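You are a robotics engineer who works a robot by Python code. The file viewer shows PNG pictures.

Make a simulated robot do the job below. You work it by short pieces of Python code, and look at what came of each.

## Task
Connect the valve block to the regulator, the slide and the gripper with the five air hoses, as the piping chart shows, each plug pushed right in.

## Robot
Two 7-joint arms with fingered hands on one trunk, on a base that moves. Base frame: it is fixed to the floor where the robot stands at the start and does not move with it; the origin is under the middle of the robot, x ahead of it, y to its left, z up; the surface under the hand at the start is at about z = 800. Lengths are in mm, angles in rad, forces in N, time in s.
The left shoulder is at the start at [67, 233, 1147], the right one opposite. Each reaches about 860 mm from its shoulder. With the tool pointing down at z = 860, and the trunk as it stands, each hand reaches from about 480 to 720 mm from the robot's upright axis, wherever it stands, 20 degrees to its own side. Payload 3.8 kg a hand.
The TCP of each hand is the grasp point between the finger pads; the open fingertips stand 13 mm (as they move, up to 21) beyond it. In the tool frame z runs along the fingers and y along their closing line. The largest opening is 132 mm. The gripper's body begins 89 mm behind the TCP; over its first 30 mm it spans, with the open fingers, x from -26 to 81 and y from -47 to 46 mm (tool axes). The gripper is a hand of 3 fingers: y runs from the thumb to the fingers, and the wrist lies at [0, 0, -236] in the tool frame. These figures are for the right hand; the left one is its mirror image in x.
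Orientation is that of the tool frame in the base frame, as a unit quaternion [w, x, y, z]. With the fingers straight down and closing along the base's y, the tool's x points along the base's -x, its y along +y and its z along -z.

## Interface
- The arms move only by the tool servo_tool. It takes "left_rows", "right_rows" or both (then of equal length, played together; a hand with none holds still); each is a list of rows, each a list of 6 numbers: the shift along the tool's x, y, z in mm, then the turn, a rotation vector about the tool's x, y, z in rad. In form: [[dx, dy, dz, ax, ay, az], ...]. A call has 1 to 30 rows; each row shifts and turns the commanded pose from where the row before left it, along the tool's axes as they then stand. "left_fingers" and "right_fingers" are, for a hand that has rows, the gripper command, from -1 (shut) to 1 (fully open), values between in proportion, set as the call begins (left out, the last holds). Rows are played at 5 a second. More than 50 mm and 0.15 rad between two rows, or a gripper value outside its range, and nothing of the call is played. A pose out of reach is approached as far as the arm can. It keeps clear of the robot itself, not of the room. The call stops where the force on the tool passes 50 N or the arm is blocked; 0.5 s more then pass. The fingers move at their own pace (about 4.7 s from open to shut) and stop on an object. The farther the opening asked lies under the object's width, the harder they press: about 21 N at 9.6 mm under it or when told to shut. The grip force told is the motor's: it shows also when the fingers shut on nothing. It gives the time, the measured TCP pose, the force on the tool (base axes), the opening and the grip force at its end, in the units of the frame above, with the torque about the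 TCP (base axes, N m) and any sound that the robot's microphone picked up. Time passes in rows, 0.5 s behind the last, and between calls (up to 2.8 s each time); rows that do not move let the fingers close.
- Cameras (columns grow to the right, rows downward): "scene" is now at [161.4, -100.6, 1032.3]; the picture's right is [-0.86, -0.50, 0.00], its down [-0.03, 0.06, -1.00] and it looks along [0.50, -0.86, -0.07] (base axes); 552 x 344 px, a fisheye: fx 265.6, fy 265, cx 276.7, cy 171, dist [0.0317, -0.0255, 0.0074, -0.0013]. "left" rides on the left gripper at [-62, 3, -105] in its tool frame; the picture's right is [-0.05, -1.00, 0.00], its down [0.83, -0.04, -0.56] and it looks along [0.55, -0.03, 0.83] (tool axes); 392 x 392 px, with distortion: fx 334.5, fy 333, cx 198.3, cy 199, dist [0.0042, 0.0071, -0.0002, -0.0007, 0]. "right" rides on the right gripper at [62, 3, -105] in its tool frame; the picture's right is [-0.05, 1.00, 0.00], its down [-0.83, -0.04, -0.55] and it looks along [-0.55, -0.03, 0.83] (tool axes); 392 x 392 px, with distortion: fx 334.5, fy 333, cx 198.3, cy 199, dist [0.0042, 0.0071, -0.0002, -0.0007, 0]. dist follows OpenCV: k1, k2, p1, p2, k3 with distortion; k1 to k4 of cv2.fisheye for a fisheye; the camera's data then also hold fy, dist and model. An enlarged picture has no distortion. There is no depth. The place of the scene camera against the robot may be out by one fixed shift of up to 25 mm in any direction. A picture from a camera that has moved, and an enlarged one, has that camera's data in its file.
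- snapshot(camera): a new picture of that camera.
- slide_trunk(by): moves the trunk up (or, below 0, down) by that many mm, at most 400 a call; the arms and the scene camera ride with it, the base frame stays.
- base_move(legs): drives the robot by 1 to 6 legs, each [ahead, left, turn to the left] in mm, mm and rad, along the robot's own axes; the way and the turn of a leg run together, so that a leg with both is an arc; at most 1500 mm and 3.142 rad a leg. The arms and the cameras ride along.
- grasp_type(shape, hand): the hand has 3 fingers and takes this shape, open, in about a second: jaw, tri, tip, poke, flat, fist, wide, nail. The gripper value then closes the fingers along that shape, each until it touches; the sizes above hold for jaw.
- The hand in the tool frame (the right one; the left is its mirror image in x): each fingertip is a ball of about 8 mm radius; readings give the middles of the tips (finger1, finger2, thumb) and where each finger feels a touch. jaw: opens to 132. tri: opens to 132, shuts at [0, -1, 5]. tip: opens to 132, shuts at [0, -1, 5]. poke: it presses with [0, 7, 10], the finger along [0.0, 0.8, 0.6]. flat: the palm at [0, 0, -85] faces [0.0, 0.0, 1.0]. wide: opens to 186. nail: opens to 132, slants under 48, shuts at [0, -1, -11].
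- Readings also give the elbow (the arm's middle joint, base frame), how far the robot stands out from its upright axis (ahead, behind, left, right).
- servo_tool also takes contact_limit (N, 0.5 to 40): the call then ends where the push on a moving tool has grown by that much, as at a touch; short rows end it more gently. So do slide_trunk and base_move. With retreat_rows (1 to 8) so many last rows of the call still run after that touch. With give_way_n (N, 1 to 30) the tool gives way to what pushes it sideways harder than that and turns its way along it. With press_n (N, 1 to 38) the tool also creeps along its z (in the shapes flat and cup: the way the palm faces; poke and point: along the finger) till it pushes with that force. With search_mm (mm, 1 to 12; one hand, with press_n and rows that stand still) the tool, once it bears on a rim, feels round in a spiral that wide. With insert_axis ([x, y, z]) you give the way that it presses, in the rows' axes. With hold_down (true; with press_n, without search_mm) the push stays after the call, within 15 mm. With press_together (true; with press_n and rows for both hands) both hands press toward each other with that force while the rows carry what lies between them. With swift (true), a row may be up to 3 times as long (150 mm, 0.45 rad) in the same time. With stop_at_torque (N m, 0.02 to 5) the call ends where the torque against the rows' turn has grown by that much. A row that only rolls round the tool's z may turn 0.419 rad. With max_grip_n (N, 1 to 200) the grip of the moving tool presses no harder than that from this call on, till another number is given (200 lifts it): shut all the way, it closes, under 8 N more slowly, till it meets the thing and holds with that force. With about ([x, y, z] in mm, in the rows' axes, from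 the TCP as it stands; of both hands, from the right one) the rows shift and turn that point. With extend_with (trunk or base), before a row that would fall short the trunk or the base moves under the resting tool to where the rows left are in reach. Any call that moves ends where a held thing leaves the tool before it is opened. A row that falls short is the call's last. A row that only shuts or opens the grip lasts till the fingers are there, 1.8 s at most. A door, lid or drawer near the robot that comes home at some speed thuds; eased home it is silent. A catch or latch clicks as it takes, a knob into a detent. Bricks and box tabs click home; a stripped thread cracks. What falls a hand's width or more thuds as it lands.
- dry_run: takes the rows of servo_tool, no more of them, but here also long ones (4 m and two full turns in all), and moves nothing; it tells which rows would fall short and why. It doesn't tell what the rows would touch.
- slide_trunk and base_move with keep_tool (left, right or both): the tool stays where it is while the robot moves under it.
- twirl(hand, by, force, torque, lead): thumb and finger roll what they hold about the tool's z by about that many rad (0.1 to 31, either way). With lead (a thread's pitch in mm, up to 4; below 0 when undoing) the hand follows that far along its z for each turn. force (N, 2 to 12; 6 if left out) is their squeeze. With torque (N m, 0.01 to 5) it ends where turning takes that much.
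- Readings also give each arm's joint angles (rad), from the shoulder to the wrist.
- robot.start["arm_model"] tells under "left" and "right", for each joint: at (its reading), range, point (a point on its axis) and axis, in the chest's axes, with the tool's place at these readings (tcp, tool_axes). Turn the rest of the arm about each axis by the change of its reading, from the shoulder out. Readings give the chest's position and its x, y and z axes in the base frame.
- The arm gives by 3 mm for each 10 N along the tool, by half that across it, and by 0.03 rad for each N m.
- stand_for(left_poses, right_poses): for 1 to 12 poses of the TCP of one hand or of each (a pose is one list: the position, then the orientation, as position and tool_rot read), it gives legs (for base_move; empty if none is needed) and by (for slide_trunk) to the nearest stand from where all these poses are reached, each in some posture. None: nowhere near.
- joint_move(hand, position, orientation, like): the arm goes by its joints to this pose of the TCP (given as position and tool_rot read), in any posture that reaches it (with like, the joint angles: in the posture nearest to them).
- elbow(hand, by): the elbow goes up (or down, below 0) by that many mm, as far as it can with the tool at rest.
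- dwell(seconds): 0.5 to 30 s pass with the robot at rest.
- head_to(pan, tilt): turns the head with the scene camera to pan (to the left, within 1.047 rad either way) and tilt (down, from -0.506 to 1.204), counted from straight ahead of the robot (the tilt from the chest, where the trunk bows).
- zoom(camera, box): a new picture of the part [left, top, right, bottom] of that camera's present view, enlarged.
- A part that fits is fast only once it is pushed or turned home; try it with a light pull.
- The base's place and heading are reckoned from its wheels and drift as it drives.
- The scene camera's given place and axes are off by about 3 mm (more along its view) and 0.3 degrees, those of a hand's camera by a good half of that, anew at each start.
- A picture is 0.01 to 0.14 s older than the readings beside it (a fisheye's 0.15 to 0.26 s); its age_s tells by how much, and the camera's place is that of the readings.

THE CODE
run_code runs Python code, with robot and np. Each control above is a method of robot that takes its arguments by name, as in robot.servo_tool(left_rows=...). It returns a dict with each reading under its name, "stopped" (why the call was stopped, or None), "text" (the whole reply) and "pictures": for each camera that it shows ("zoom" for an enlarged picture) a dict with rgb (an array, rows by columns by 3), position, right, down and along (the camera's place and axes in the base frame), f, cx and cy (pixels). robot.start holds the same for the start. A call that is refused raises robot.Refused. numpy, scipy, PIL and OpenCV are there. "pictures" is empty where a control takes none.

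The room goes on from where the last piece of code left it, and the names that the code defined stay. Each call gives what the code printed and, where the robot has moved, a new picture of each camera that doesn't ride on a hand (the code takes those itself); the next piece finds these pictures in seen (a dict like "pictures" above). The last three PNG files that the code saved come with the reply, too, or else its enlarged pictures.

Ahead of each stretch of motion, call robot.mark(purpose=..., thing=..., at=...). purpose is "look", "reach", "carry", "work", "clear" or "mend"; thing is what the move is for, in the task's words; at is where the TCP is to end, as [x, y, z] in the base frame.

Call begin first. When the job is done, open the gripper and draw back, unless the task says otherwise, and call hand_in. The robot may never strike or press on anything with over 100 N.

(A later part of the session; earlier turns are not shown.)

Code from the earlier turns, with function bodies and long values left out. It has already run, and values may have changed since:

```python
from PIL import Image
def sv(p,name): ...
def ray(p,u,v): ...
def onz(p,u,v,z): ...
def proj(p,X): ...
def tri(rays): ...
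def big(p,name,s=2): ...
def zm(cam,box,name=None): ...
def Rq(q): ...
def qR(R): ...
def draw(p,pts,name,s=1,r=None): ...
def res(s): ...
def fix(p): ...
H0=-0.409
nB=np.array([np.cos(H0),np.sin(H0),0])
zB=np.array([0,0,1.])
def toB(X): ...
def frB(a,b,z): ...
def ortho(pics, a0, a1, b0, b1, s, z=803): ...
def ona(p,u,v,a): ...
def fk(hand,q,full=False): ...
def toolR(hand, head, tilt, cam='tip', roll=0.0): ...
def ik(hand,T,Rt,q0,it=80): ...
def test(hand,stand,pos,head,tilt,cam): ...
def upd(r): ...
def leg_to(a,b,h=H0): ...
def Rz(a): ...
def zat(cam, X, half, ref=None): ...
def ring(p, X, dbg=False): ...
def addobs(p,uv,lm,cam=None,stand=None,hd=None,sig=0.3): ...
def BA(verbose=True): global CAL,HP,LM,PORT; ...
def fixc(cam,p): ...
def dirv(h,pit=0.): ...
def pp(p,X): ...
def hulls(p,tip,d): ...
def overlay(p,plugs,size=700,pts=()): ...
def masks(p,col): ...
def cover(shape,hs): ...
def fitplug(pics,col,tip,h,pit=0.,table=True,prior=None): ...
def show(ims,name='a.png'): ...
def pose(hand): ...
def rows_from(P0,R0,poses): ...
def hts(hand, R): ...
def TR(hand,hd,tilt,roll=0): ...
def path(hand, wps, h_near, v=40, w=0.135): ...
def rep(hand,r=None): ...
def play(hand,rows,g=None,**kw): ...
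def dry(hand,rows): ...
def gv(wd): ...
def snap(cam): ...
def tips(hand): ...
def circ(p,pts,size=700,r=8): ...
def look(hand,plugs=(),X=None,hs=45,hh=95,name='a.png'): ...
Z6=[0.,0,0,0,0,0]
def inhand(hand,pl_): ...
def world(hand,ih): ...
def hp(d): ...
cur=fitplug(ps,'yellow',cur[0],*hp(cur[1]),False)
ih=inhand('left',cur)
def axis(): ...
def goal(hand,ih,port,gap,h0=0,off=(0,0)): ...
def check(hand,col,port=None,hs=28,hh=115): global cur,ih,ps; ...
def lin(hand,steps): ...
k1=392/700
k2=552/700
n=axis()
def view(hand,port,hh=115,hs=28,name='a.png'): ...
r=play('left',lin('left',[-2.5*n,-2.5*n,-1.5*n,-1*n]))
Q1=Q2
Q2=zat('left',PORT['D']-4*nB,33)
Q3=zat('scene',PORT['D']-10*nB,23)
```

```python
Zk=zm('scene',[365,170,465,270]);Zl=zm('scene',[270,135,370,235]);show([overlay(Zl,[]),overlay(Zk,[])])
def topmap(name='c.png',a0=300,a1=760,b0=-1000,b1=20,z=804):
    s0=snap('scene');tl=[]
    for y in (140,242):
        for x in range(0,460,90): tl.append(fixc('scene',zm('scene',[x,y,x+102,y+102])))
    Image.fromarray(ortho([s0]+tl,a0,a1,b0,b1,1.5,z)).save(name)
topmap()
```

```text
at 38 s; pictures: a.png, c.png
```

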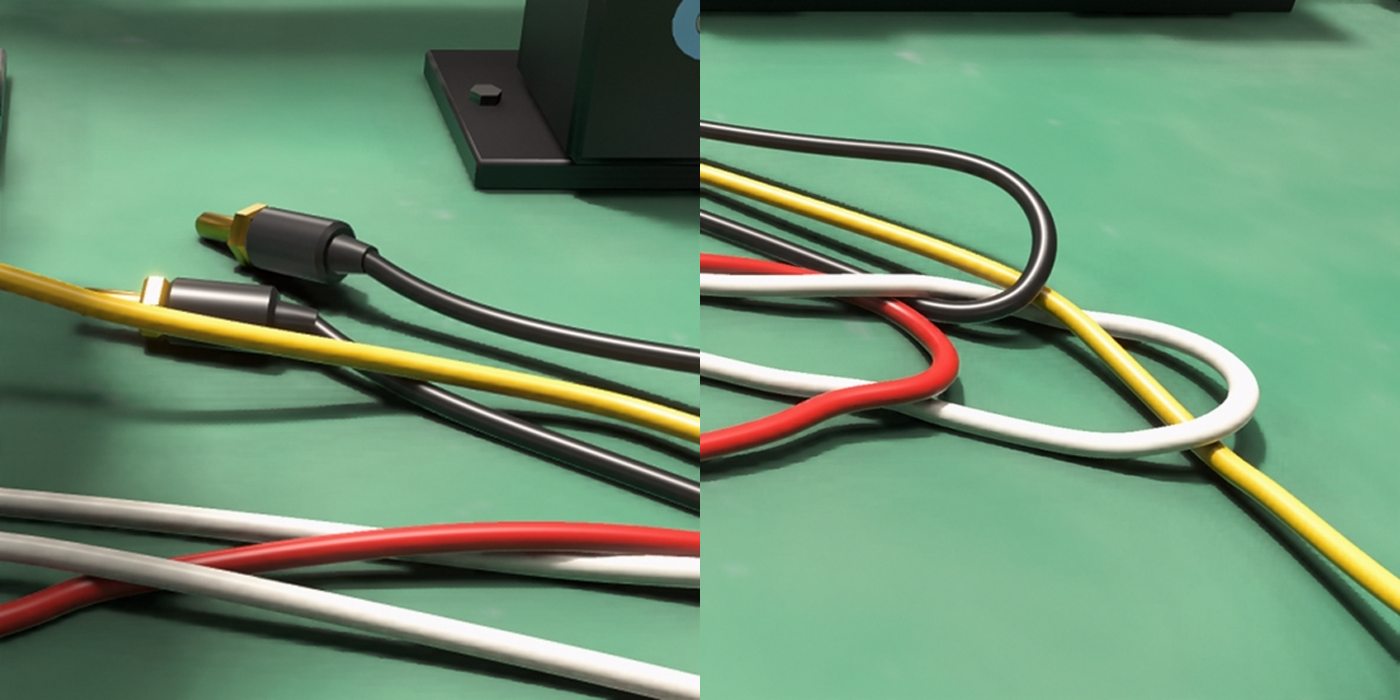

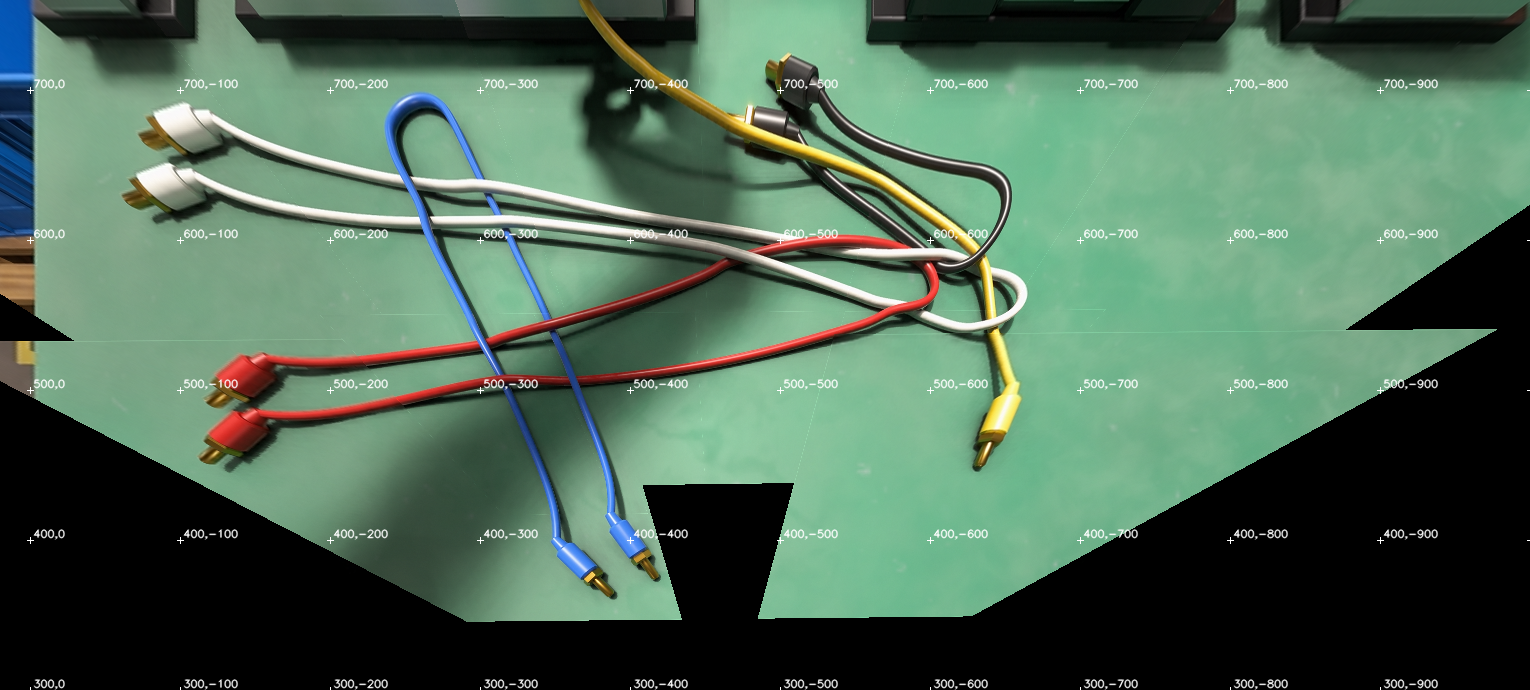

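```python
Kz=zat('scene',frB(690,-500,807),26)
print(toB(onz(fixc('scene',Zl),200*k2,224*k2,807)),toB(onz(fixc('scene',Zl),372*k2,257*k2,807)),toB(onz(fixc('scene',Zl),316*k2,322*k2,807)))
kk1=fitplug([Kz],'black',onz(fixc('scene',Zl),200*k2,224*k2,807),H0+np.radians(55))
kk2=(onz(fixc('scene',Zl),316*k2,322*k2,807)+49*dirv(H0+np.radians(75)),dirv(H0+np.radians(75)))
show([overlay(Kz,[kk1,kk2])])
g=toB(kk1[0]-35*kk1[1]);print(g)
dry('left',path('left',[(700,-394,890,-4,12),(g[0],g[1],850,55,2),(g[0],g[1],813.5,55,2),(660,-540,920,50,5),(570,-560,1050,30,15),(550,-540,1240,10,35),(560,-280,1240,0,35),(560,-70,950,0,10),(685,-60,850,0,8)],0))
```

```text
[ 708.396 -490.602  807.   ] [ 693.147 -526.762  807.   ] [ 665.538 -511.219  807.   ]
plug tip [ 711.896 -485.693  807.   ] head 62.6 pitch 0.0 score -308
[ 695.763 -516.753  807.   ]
30 every row is in reach
left fingertips at the last pose, as now bent (base frame): [[620.0, -320.0, 846.0], [595.0, -318.0, 843.0], [599.0, -337.0, 846.0]]
at 38 s; pictures: scene, a.png
```

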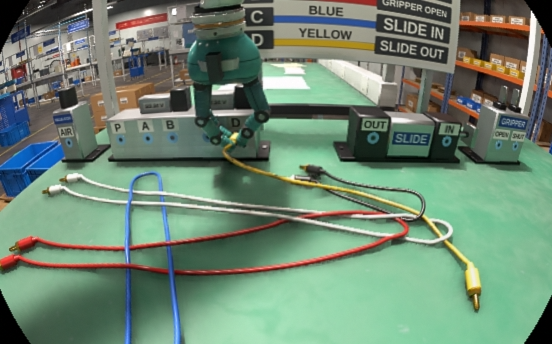

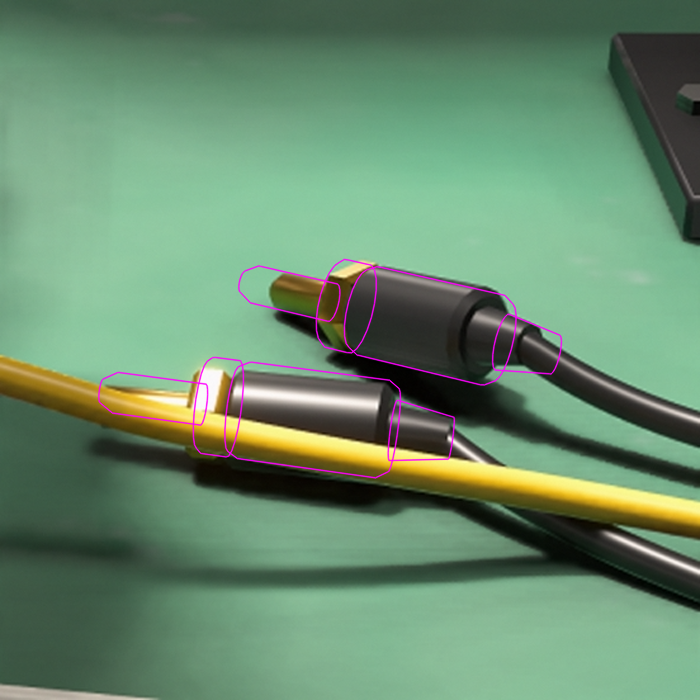

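```python
t0=onz(fixc('scene',Zl),200*k2,224*k2,804)
kk1=fitplug([Kz],'black',t0,H0+np.radians(47),-.2,False,prior=lambda t,d:3*(t[2]-803.5)**2)
g=toB(kk1[0]-35*kk1[1]);hk=np.degrees(hp(kk1[1])[0]-H0);print(g,hk)
robot.mark(purpose='clear',thing='yellow hose plug',at=list(frB(700,-394,885)))
r=play('left',lin('left',[1.5*n,0*n,0*n]),gv(20))
robot.mark(purpose='reach',thing='black hose plug',at=list(frB(g[0],g[1],g[2]+5)))
r=play('left',path('left',[(703,-396,880,-2,10),(690,-470,885,30,0),(g[0],g[1],845,hk,-4)],0))
X=kk1[0]-25*kk1[1];ps=[zat('left',X,95),zat('scene',X,30)]
kk1=fitplug([ps[0],Kz],'black',kk1[0],*hp(kk1[1]),False)
show([overlay(ps[0],[kk1],520),overlay(Kz,[kk1],520),overlay(zat('scene',PORT['D']-15*nB,23),[(PORT['D']+14.6*n,n)],520)])
```

```text
plug tip [ 715.443 -491.368  803.231] head 40.6 pitch -13.1 score -363
[ 689.56  -513.552  811.166] 40.600188209005395
left t 39.0 pos [ 706.8 -394.9  849.6] h,t [-4.7 12.6] F [ 0.5 -1.   0.3] w 21.1 gf 0.1 q [2.173, 0.73, -2.019, 1.585, -1.417, 0.881, -0.424] tips [[-11.8, 18.8, 5.3], [11.5, 20.3, 5.2], [-0.9, -20.3, 3.6]]
    left_mean force: [0.45, -0.24, -0.15]
    right_mean force: [0.18, -0.05, 0.13]
    left joints allow a turn about the tool's z of: [2.443, -3.665]
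left t 41.2 pos [ 688.  -512.8  847.2] h,t [40.6 -3.9] F [ 0.2 -0.5 -0.4] w 20.2 gf 0.1 q [2.115, 0.365, -1.92, 1.066, -0.986, 1.145, 0.08] tips [[-11.8, 18.8, 5.3], [11.9, 17.8, 5.7], [-0.9, -20.3, 3.6]]
    left joints allow a turn about the tool's z of: [3.142, -3.316]
plug tip [ 712.97  -490.473  803.953] head 41.7 pitch -13.5 score -323
at 42 s; pictures: scene, a.png
```

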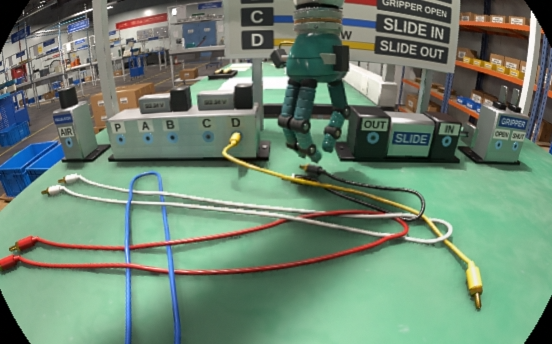

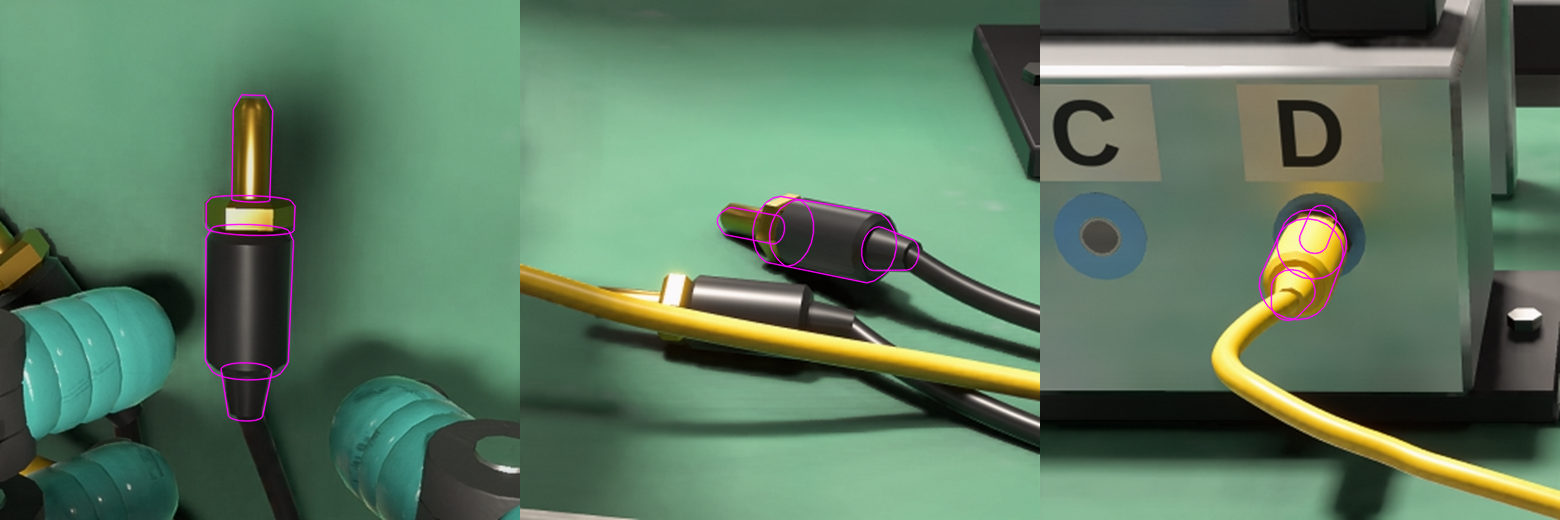

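```python
def grasp(hand,plug,col,hnear,rel=6,s=35,zmin=808.7):
    global ih,cur,ps
    g=toB(plug[0]-s*plug[1]);h,p=np.degrees(hp(plug[1]));h-=np.degrees(H0);h+=360*round((hnear-h)/360);t=p+rel
    R=TR(hand,h,t);c=frB(g[0],g[1],max(g[2]-.5,zmin+12*abs(np.sin(np.radians(t)))));P=toB(c-R@[0,-.6,5])
    r=play(hand,path(hand,[(P[0],P[1],P[2]+16,h,t),(*P,h,t)],hnear,v=6),contact_limit=6)
    if r['stopped']: ps=look(hand,[plug],plug[0]-27*plug[1]);return False
    Pm,Rm=pose(hand);e=Rm.T@(plug[0]-s*plug[1]-Pm);print('plug point in tool',e.round(1))
    if abs(e[0])>1.6: rows=[[float(e[0])*.8,0,0,0,0,0],Z6]
    else: rows=[Z6]
    r=play(hand,rows+[Z6]*2,-1)
    X=plug[0]-27*plug[1];ps=[zat(hand,X,95),zat('scene',X,32)]
    cur=fitplug(ps,col,plug[0],*hp(plug[1]),False);ih=inhand(hand,cur);show([overlay(q,[cur],600) for q in ps]);return True
grasp('left',kk1,'black',41)
```

```text
left t 46.4 pos [ 688.1 -511.1  815.8] h,t [41.8 -7.2] F [-0.   0.8  4.6] w 20.4 gf 0.2 q [2.037, 0.351, -1.904, 1.007, -0.972, 1.127, 0.04] tips [[-11.7, 18.4, 5.3], [12.5, 16.8, 4.6], [-0.9, -20.3, 3.6]]
    left_touch: [[-15.4, 16.6, 14.1], -, -]
    left joints allow a turn about the tool's z of: [3.142, -3.316]
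plug point in tool [ 1.3 -1.1  3.9]
left t 48.0 pos [ 689.1 -511.8  816. ] h,t [41.7 -7.2] F [-0.2  0.7  1.7] w 9.0 gf 20.9 q [2.037, 0.351, -1.906, 1.009, -0.974, 1.124, 0.04] tips [[-12.0, 12.3, 3.1], [12.1, 8.2, 4.1], [0.6, -10.4, 3.2]]
    left_mean force: [-0.33, 0.73, 3.25]
    left_touch: [[-10.9, 7.9, 4.6], [5.7, 7.9, 3.3], [-0.6, -3.8, 3.6]]
    right_mean force: [0.1, -0.05, 0.09]
    left joints allow a turn about the tool's z of: [3.142, -3.316]
plug tip [ 720.003 -490.207  794.896] head 32.6 pitch -25.2 score -67
in hand: tip [-39.8  -4.4  16.2] dir [-0.94  -0.142  0.311]
at 48 s; pictures: scene, a.png
```

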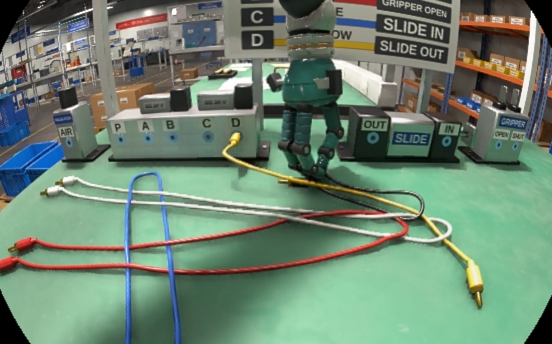

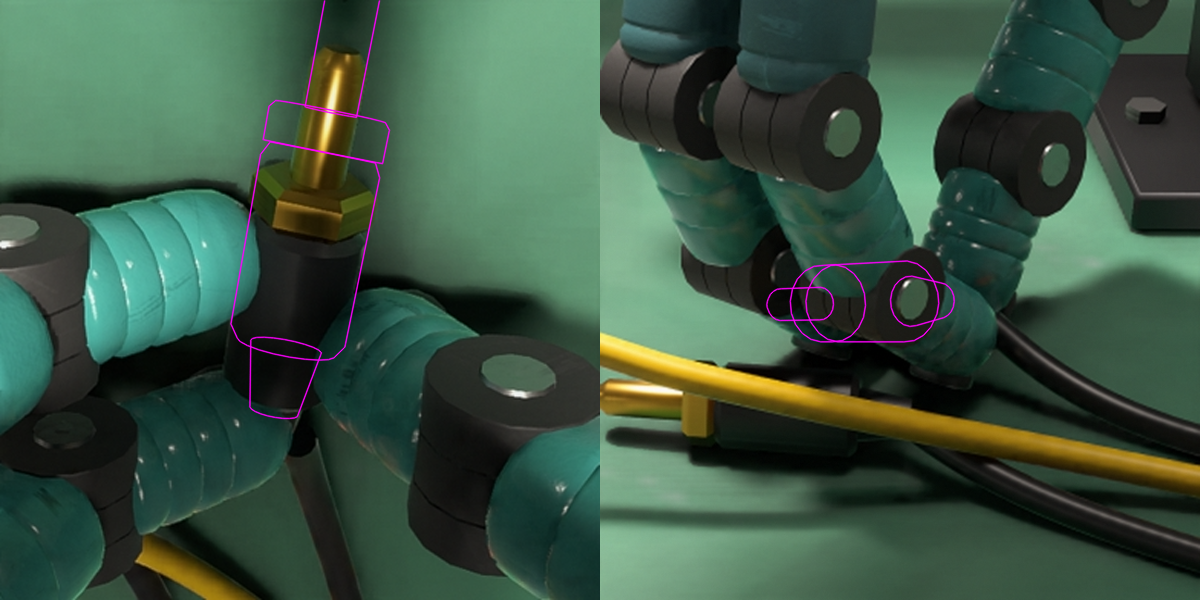

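```python
robot.mark(purpose='carry',thing='black hose, drawn out of the tangle, to regulator AIR',at=list(PORT['AIR']-47*nB+5*zB))
r=play('left',path('left',[(688,-513,850,41,-3),(640,-545,925,40,5)],41))
ih=(np.array([-35,-3,3.]),np.array([-.99,-.13,-.05]));cur=world('left',ih)
ps=[zat('left',cur[0]-27*cur[1],95),zat('scene',cur[0]-27*cur[1],45)];show([overlay(q,[cur]) for q in ps])
```

```text
left t 49.5 pos [ 640.1 -544.7  924.8] h,t [40.2  4.8] F [ 3.9 -1.6 -1.2] w 8.6 gf 20.8 q [2.368, 0.354, -1.941, 1.314, -1.004, 1.155, 0.344] tips [[-12.4, 13.4, 4.5], [12.1, 8.2, 4.1], [0.2, -9.3, 1.4]]
    left_touch: [[-10.5, 8.6, 4.5], [6.3, 7.4, 4.5], [-1.0, -2.9, 4.0]]
    left joints allow a turn about the tool's z of: [3.316, -3.142]
at 50 s; pictures: scene, a.png
```

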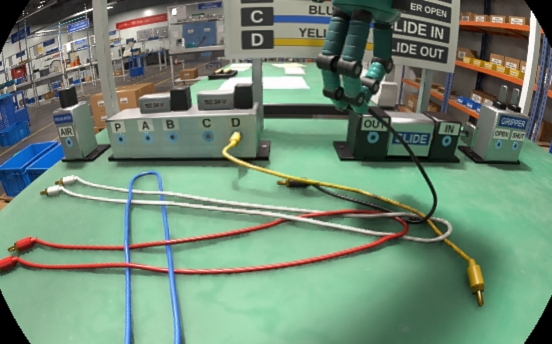

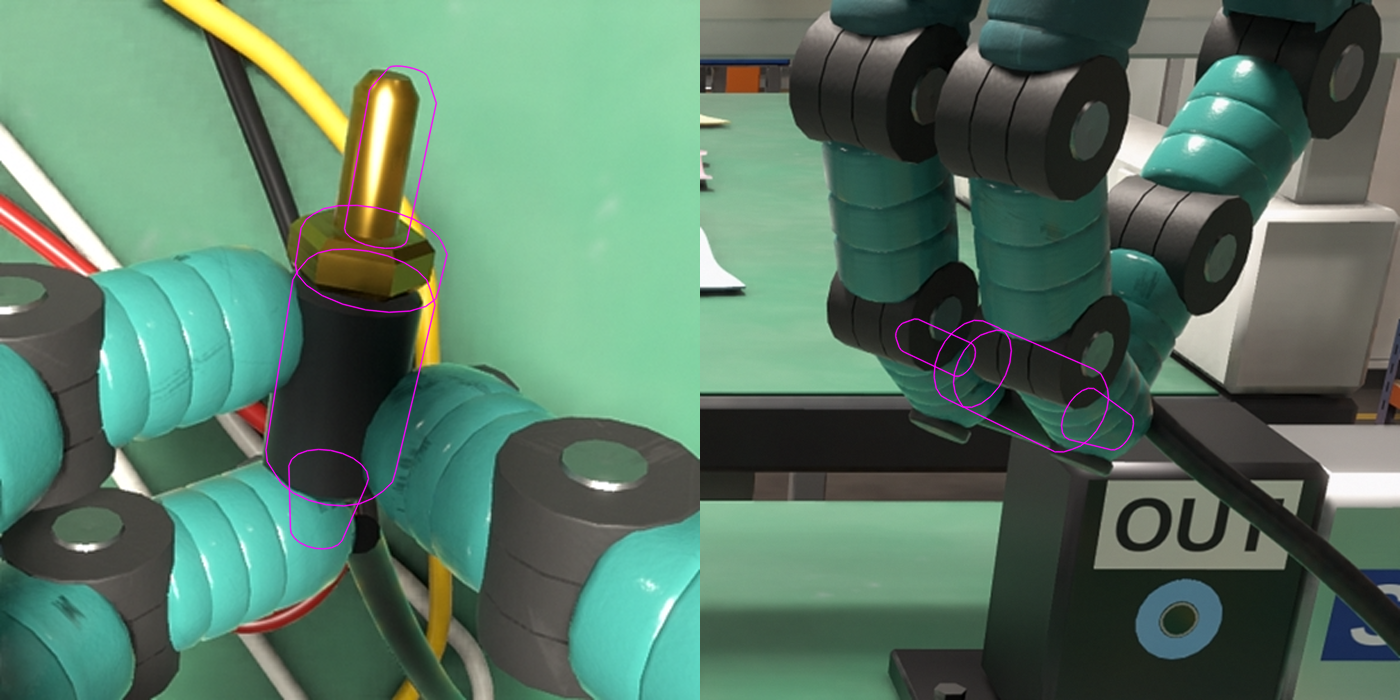

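```python
r=play('left',path('left',[(570,-575,1010,30,14),(560,-570,1060,25,18)],41))
def tangle(X,half=75,name='a.png',hand='left'):
    show([overlay(zat('scene',X,half),[],760),overlay(snap(hand),[],760)],name)
tangle(frB(620,-570,850))
```

```text
STOPPED stopped in row 1 (left hand): the held thing left the tool; the commanded pose is now the measured one
left t 52.9 pos [ 628.8 -550.4  931.8] h,t [39.   5.7] F [ 0.3 -0.2 -0.4] w 0.0 gf 2.9 q [2.398, 0.349, -1.936, 1.349, -1.011, 1.157, 0.365] tips [[-12.2, 4.6, 4.1], [12.3, 3.7, 4.8], [0.2, -4.2, 3.1]]
    left joints allow a turn about the tool's z of: [3.491, -3.142]
    stopped in row 1 (left hand): the held thing left the tool; the commanded pose is now the measured one
at 53 s; pictures: scene, a.png
```

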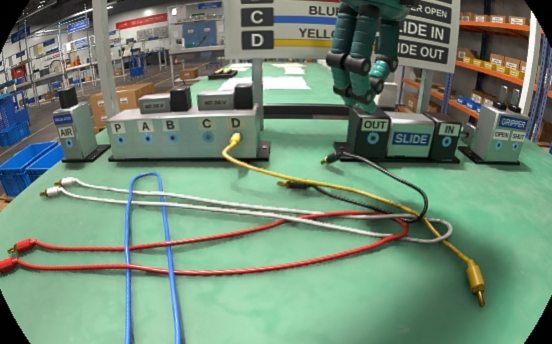

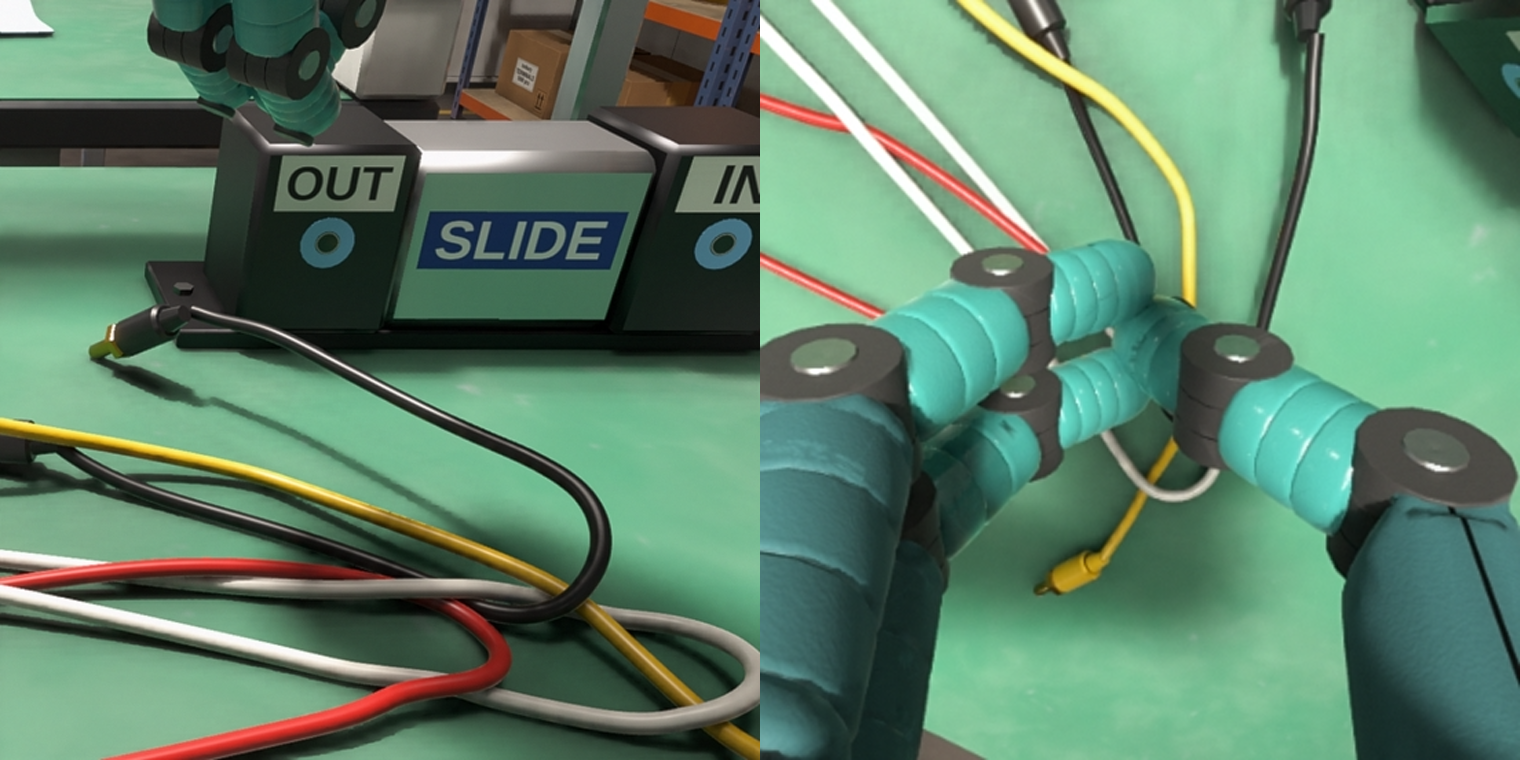

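```python
Kz=zat('scene',frB(700,-525,815),26);Kl=zat('left',frB(700,-525,815),60)
show([overlay(Kz,[]),overlay(Kl,[])])
```

```text
at 56 s; pictures: a.png
```

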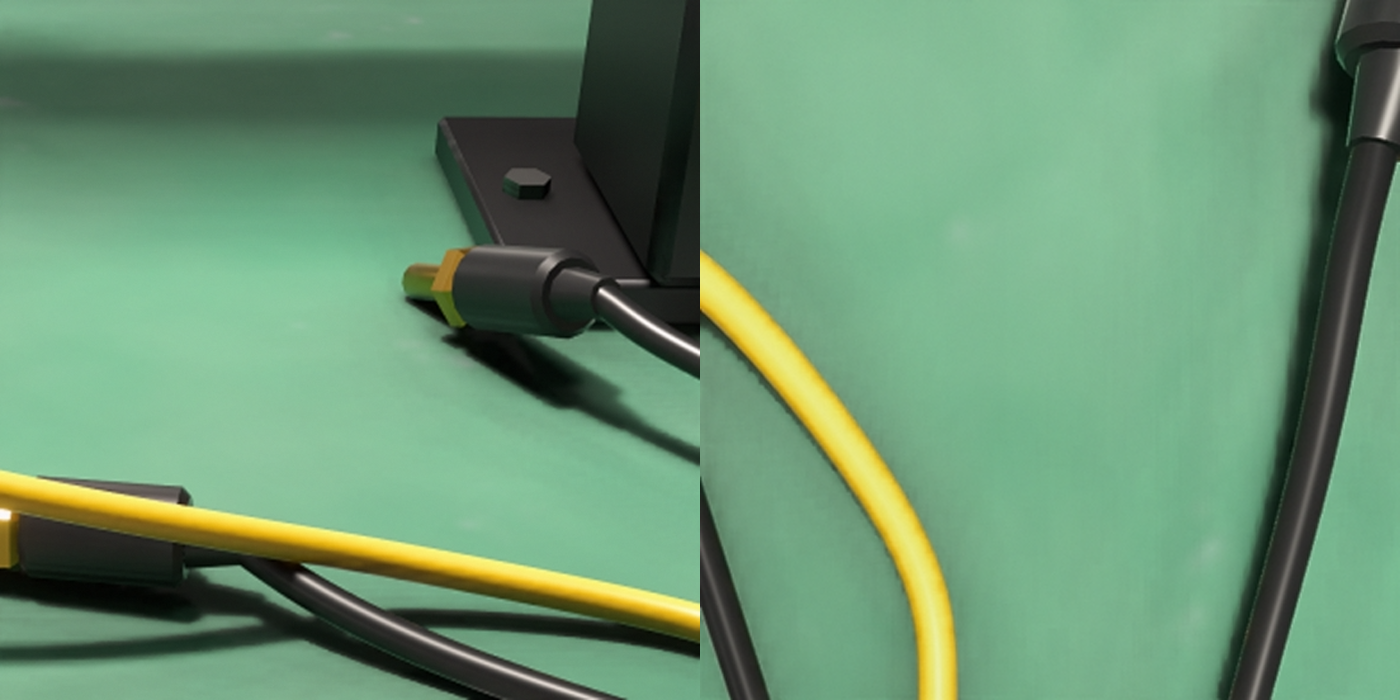

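```python
rear=tri([ray(Kz,607*k2,298*k2),ray(Kl,676*k1,148*k1)]);t0=onz(Kz,411*k2,283*k2,803);print(toB(rear[0]),rear[1],toB(t0),np.linalg.norm(t0-rear[0]))
d=(t0-rear[0]);d/=np.linalg.norm(d);print(np.degrees(hp(d))-[np.degrees(H0),0])
kk1=(rear[0]+49.2*d,d)
print('plate corner',toB(onz(Kz,440*k2,118*k2,808)),'body corner',toB(onz(Kz,650*k2,280*k2,808)))
Sz=zat('scene',frB(731,-600,850),30);show([overlay(Sz,[kk1],pts=[frB(731,-580,870),frB(731,-580,880)])])
```

```text
[ 706.286 -564.103  821.213] [0.01, 0.01] [ 749.454 -544.302  803.   ] 50.86537980463064
[ 24.641 -20.981]
plate corner [ 809.756 -559.436  808.   ] body corner [ 740.292 -580.752  808.   ]
at 56 s; pictures: a.png
```

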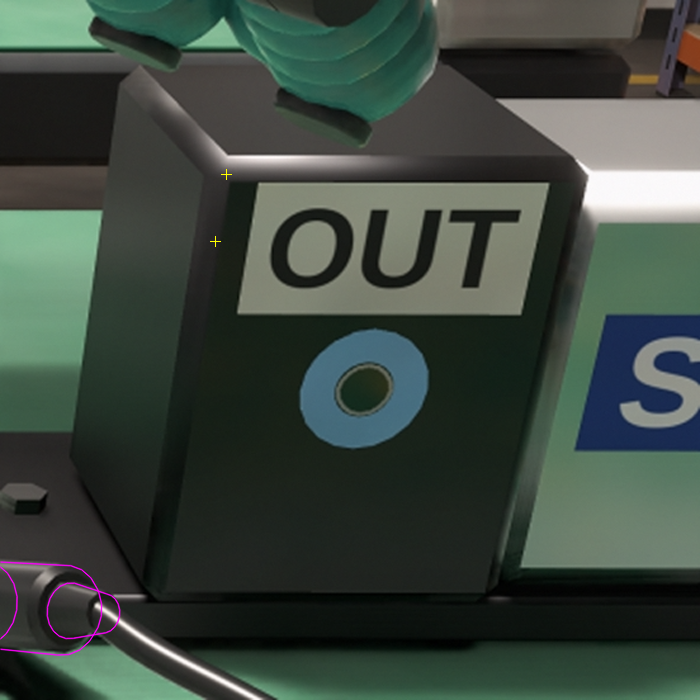

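```python
robot.mark(purpose='mend',thing='black hose plug',at=list(frB(690,-512,820)))
r=play('left',path('left',[(685,-568,875,14,0),(695,-569,845,10,0)],39,v=25),gv(22))
r=play('left',path('left',[(695,-569,821,10,0),(693,-555,819,10,0),(686,-512,819,10,0)],10,v=8),contact_limit=6)
ps=look('left',X=frB(705,-520,815),hs=35,hh=150)
```

```text
left t 57.5 pos [ 696.  -569.4  845. ] h,t [10. -0.] F [-0.5  0.1  0.3] w 22.5 gf 0.0 q [2.082, 0.147, -1.85, 0.787, -1.068, 1.255, -0.438] tips [[-12.1, 18.0, 4.9], [12.0, 19.6, 5.0], [0.8, -19.9, 3.9]]
    left joints allow a turn about the tool's z of: [2.618, -3.665]
left t 61.3 pos [ 685.9 -511.7  817.5] h,t [10.1 -0.1] F [ 0.3 -0.2  0.6] w 22.5 gf 0.0 q [2.065, 0.349, -1.895, 1.108, -1.134, 1.114, -0.349] tips [[-12.1, 18.0, 4.9], [12.0, 19.6, 5.0], [0.8, -19.9, 3.9]]
    left joints allow a turn about the tool's z of: [2.618, -3.665]
at 61 s; pictures: scene, a.png
```

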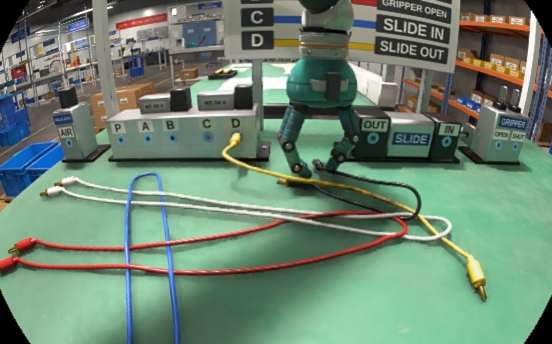

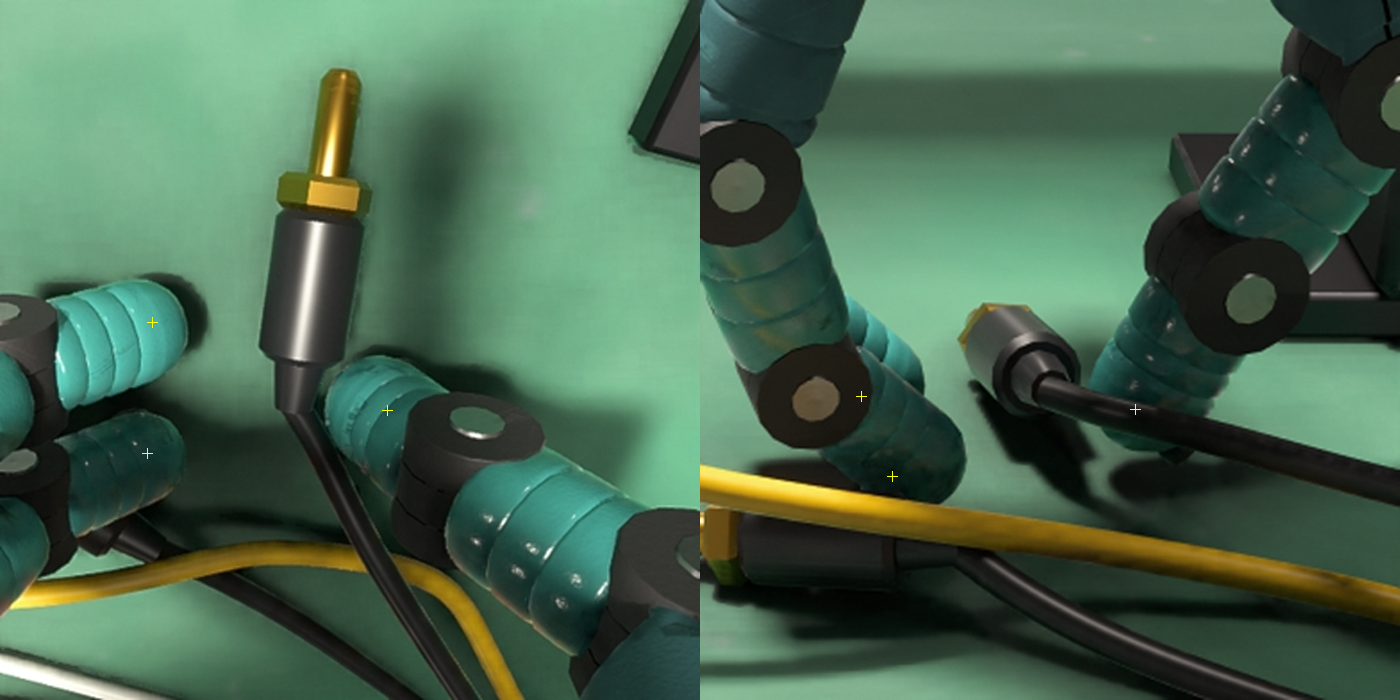

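```python
def ptprior(p,uv,s,w=3):
    o,d=ray(p,*uv);return lambda t,dd:w*np.sum(np.cross(t-s*dd-o,d)**2)
rear=tri([ray(ps[1],346*k2,388*k2),ray(ps[0],293*k1,408*k1)]);t0=onz(ps[0],341*k1,70*k1,803);print(toB(rear[0]),rear[1],toB(t0),np.linalg.norm(t0-rear[0]))
d=(t0-rear[0]);d/=np.linalg.norm(d)
kk1=fitplug([ps[0]],'black',t0,*hp(d),False,prior=ptprior(ps[1],(346*k2,388*k2),49.2));inhand('left',kk1)
show([overlay(q,[kk1],600) for q in ps])
```

```text
[ 687.377 -516.97   817.534] [1.09, 1.09] [ 733.596 -511.533  803.   ] 48.754384572489194
plug tip [ 732.683 -512.065  798.91 ] head 5.9 pitch -21.8 score -246
in hand: tip [-46.   -8.5  18.6] dir [-0.926 -0.066  0.371]
at 61 s; pictures: a.png
```

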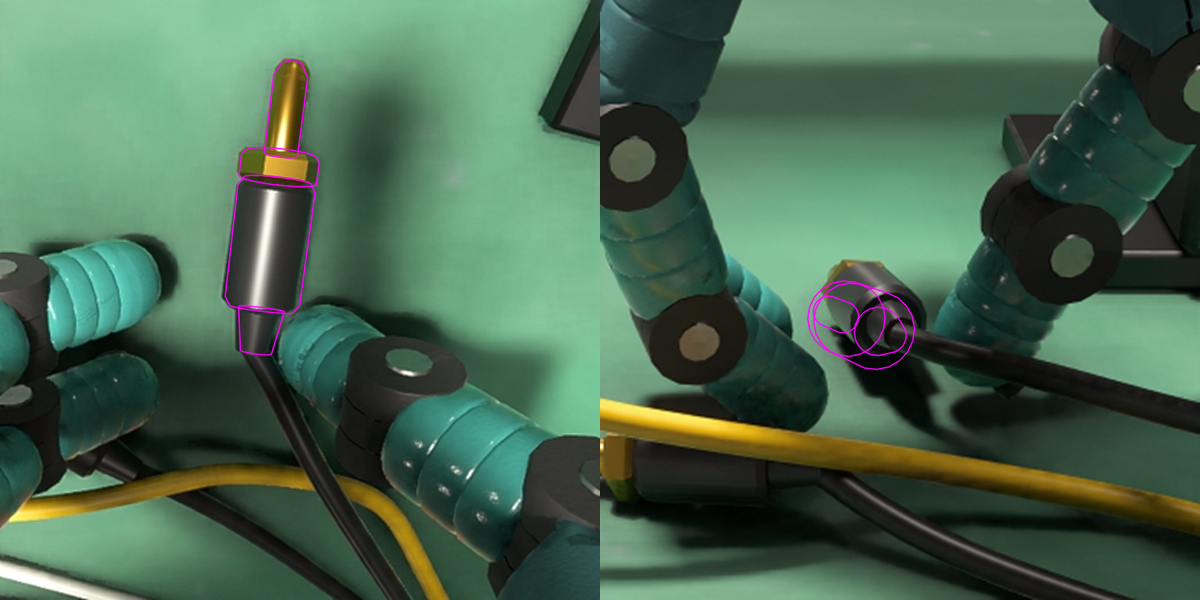

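```python
kk1=(t0,d)
def gpose(hand,plug,hnear,rel=6,s=29,zmin=809.0):
    g=toB(plug[0]-s*plug[1]);h,p=np.degrees(hp(plug[1]));h-=np.degrees(H0);h+=360*round((hnear-h)/360);t=p+rel
    R=TR(hand,h,t);c=frB(g[0],g[1],max(g[2]-1,zmin+12*abs(np.sin(np.radians(t)))));return np.r_[toB(c-R@[0,-.6,5]),h,t]
G=gpose('left',kk1,0);print(G)
robot.mark(purpose='mend',thing='black hose plug',at=list(frB(*G[:3])))
r=play('left',path('left',[G+[0,2,0,0,0]],10,v=8),gv(18),contact_limit=6)
ps=look('left',[kk1],X=kk1[0]-27*kk1[1],hs=30,hh=100)
```

```text
[ 707.01  -514.056  816.263    6.709  -11.344]
left t 62.7 pos [ 706.6 -512.3  817.9] h,t [  6.7 -11.1] F [1.6 0.8 2.2] w 16.4 gf 0.1 q [1.936, 0.14, -1.792, 0.501, -0.997, 1.442, -0.784] tips [[-12.1, 17.4, 6.3], [11.7, 17.9, 6.4], [0.1, -18.1, 3.5]]
    left_touch: [[-16.8, 16.1, 16.1], -, -]
    left joints allow a turn about the tool's z of: [2.269, -3.84]
at 63 s; pictures: scene, a.png
```

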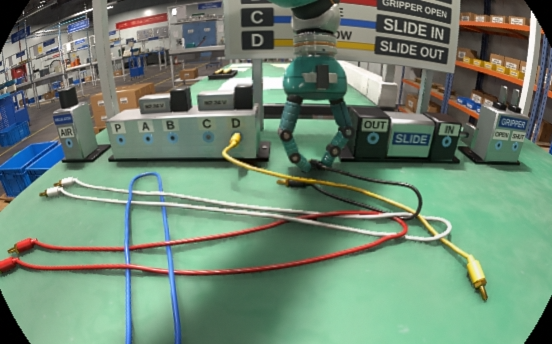

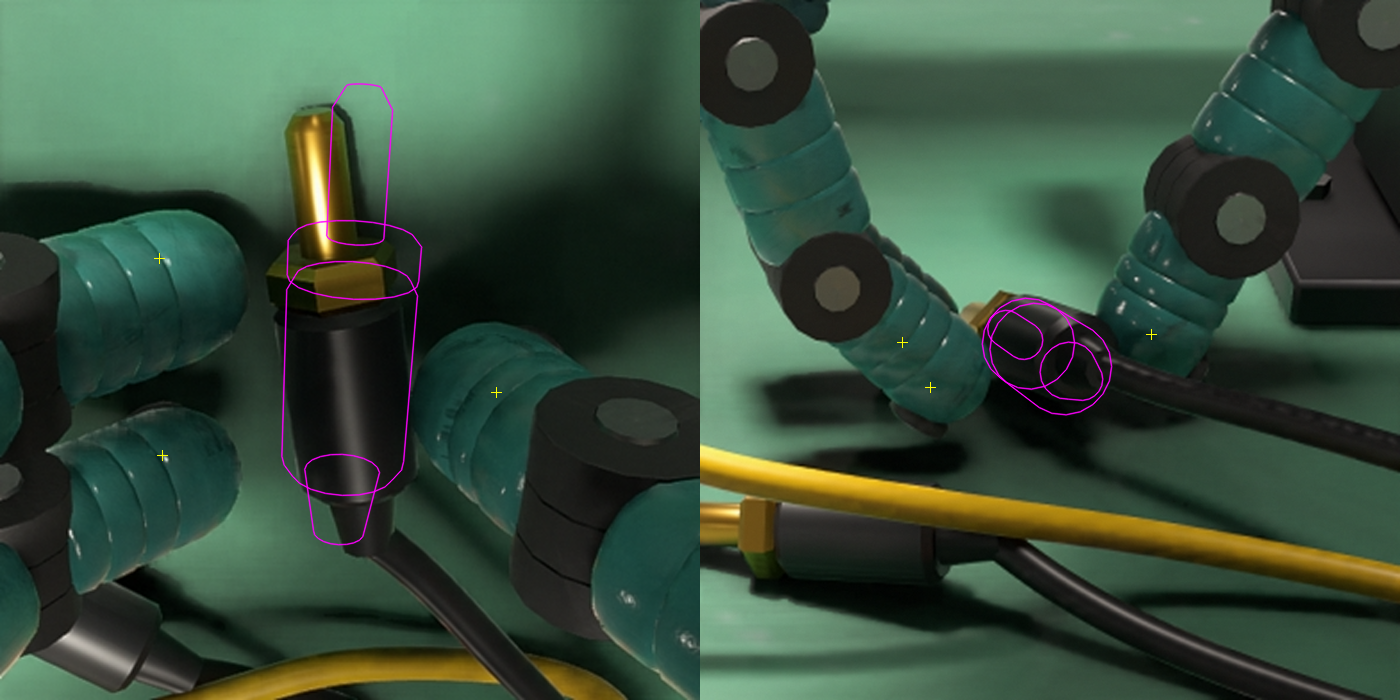

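```python
r=play('left',[[1.5,0,0,0,0,0]]+[Z6]*3,-1,max_grip_n=11)
ps=look('left',[],X=kk1[0]-27*kk1[1],hs=30,hh=100)
```

```text
left t 64.7 pos [ 706.4 -511.3  817.5] h,t [  6.7 -11. ] F [ 0.4 -0.2  0.4] w 5.8 gf 4.9 q [1.939, 0.148, -1.794, 0.52, -0.998, 1.435, -0.773] tips [[-11.7, 12.2, 6.5], [11.7, 11.1, 6.0], [0.3, -11.8, 4.2]]
    left_mean force: [-0.03, 0.7, 1.13]
    left_touch: [[-11.5, 6.8, 8.2], [10.7, 6.3, 9.1], [-0.1, -6.6, 7.2]]
    right_mean force: [0.0, -0.07, 0.17]
    left joints allow a turn about the tool's z of: [2.269, -3.84]
at 65 s; pictures: scene, a.png
```

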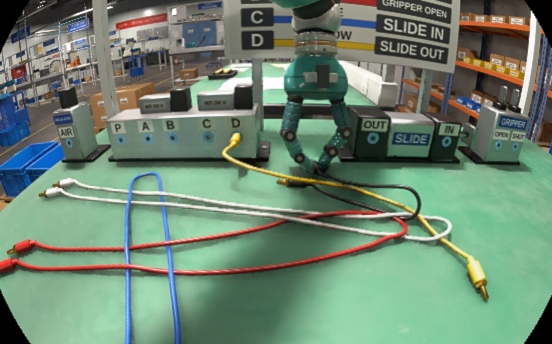

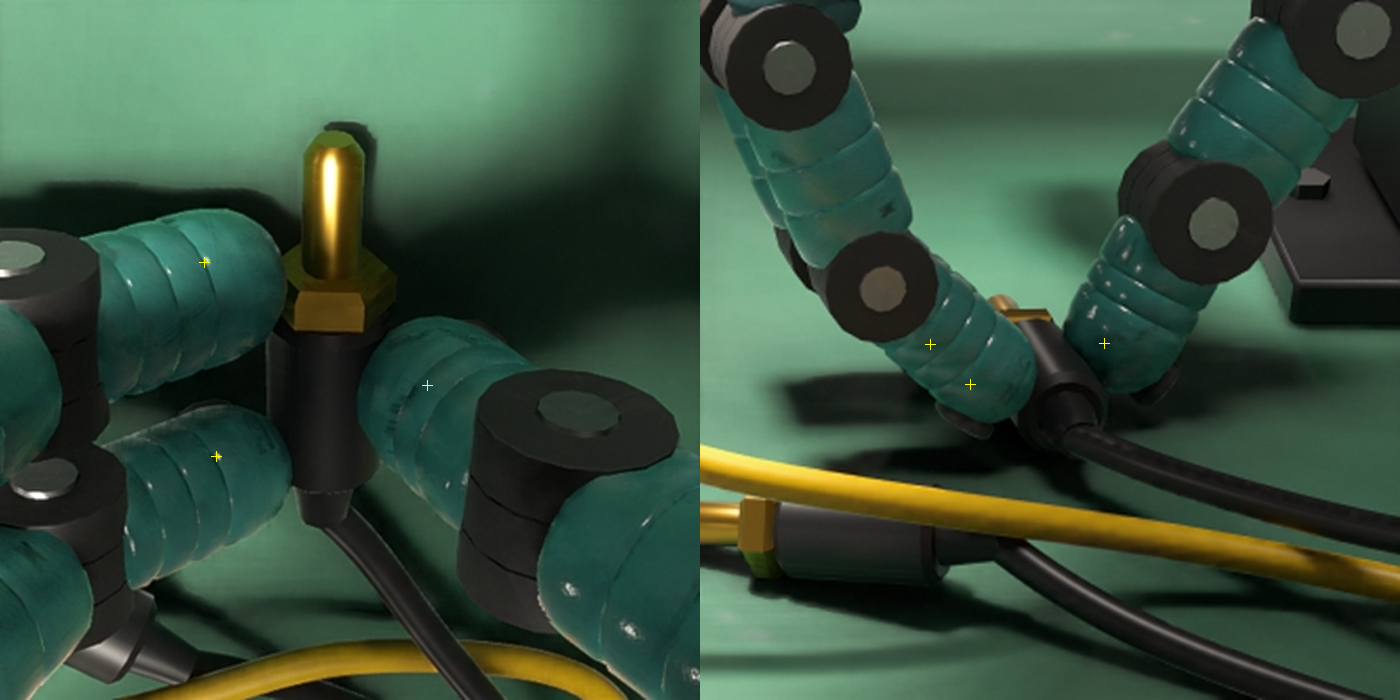

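```python
robot.mark(purpose='mend',thing='black hose plug',at=list(frB(692,-500,900)))
r=play('left',path('left',[(700,-497,817.7,22,-11)],7,v=8),contact_limit=6)
r=play('left',[Z6]*2+path('left',[(700,-497,840,22,-9),(690,-500,900,25,-4)],22,v=25),gv(22),max_grip_n=200)
r=upd(robot.grasp_type(shape='nail',hand='left'));rep('left',r)
ps=look('left',[],X=frB(700,-505,810),hs=30,hh=60)
```

```text
left t 65.9 pos [ 698.8 -497.   818.4] h,t [ 22.1 -10.9] F [-0.1 -1.9  2.7] w 5.0 gf 5.2 q [1.962, 0.312, -1.806, 0.808, -0.986, 1.304, -0.421] tips [[-11.2, 11.9, 4.7], [12.0, 10.0, 5.1], [-0.3, -10.5, 3.9]]
    left_touch: [[-10.7, 6.2, 8.3], [10.9, 4.6, 9.9], [-0.7, -4.3, 8.1]]
    left joints allow a turn about the tool's z of: [2.618, -3.665]
left t 68.6 pos [ 690.1 -499.8  899.2] h,t [24.8 -4.4] F [-0.2 -1.   0. ] w 22.0 gf 0.0 q [2.162, 0.426, -1.85, 1.08, -0.986, 1.267, -0.204] tips [[-11.7, 19.1, 5.5], [12.2, 19.2, 5.1], [0.4, -19.6, 4.4]]
    left joints allow a turn about the tool's z of: [2.793, -3.491]
left t 69.5 pos [ 689.9 -500.   898.9] h,t [24.7 -4.4] F [0.2 0.3 0.5] w 131.4 gf 0.1 q [2.161, 0.424, -1.85, 1.079, -0.986, 1.267, -0.208] tips [[-11.8, 72.4, 6.0], [12.2, 72.3, 6.1], [0.6, -71.8, 5.1]]
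at 69 s; pictures: scene, a.png
```

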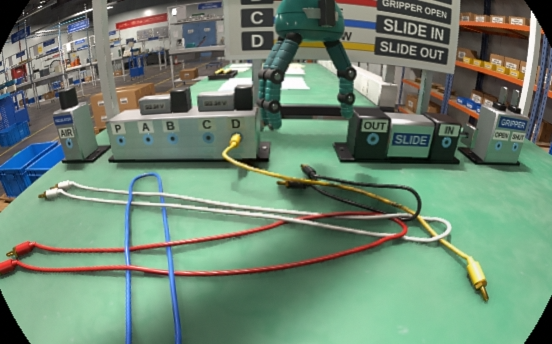

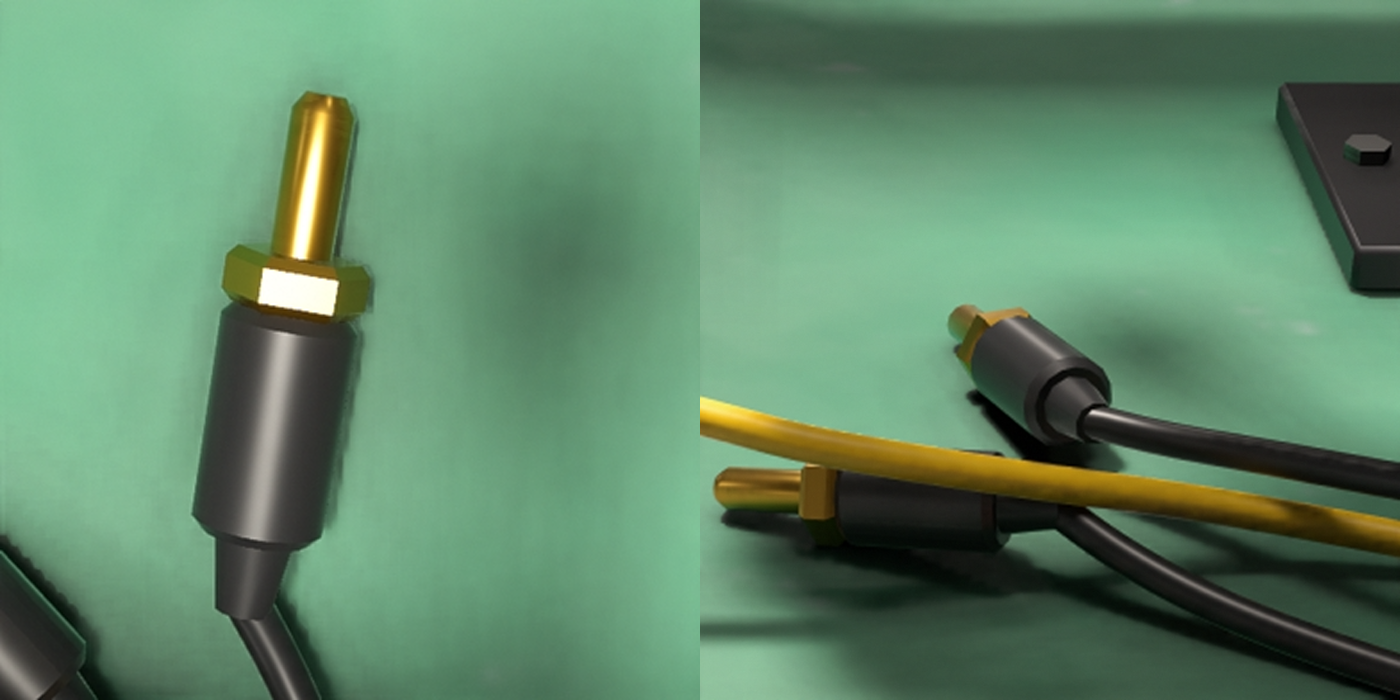

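```python
rear=tri([ray(ps[1],393*k2,424*k2),ray(ps[0],243*k1,606*k1)]);tt=tri([ray(ps[1],261*k2,318*k2),ray(ps[0],326*k1,97*k1)]);print(toB(rear[0]),rear[1],toB(tt[0]),tt[1],np.linalg.norm(tt[0]-rear[0]))
d=tt[0]-rear[0];d/=np.linalg.norm(d);kk1=(tt[0],d);g=toB(tt[0]-30*d);hk=np.degrees(hp(d)[0]-H0);print(g,hk)
robot.mark(purpose='mend',thing='black hose plug',at=list(frB(g[0],g[1],805)))
r=play('left',path('left',[(g[0],g[1],840,hk,0)],25,v=3.4),gv(26))
a=zat('left',tips('left').mean(0),150);b=zat('scene',tips('left').mean(0),45);show([circ(a,tips('left')),circ(b,tips('left'))])
```

```text
[ 672.479 -507.908  813.124] [0.46, 0.46] [ 717.688 -493.19   806.348] [0.52, 0.52] 48.02550151748264
[ 689.447 -502.384  810.581] 18.0326261281088
left t 73.6 pos [ 689.3 -502.   839.8] h,t [18.5 -0.1] F [-0.9  1.7  0.9] w 26.5 gf 0.2 q [2.098, 0.382, -1.899, 1.127, -1.105, 1.133, -0.225] tips [[-11.3, 20.9, -11.2], [12.8, 21.2, -10.7], [0.9, -22.2, -11.9]]
    left joints allow a turn about the tool's z of: [2.793, -3.491]
at 74 s; pictures: scene, a.png
```

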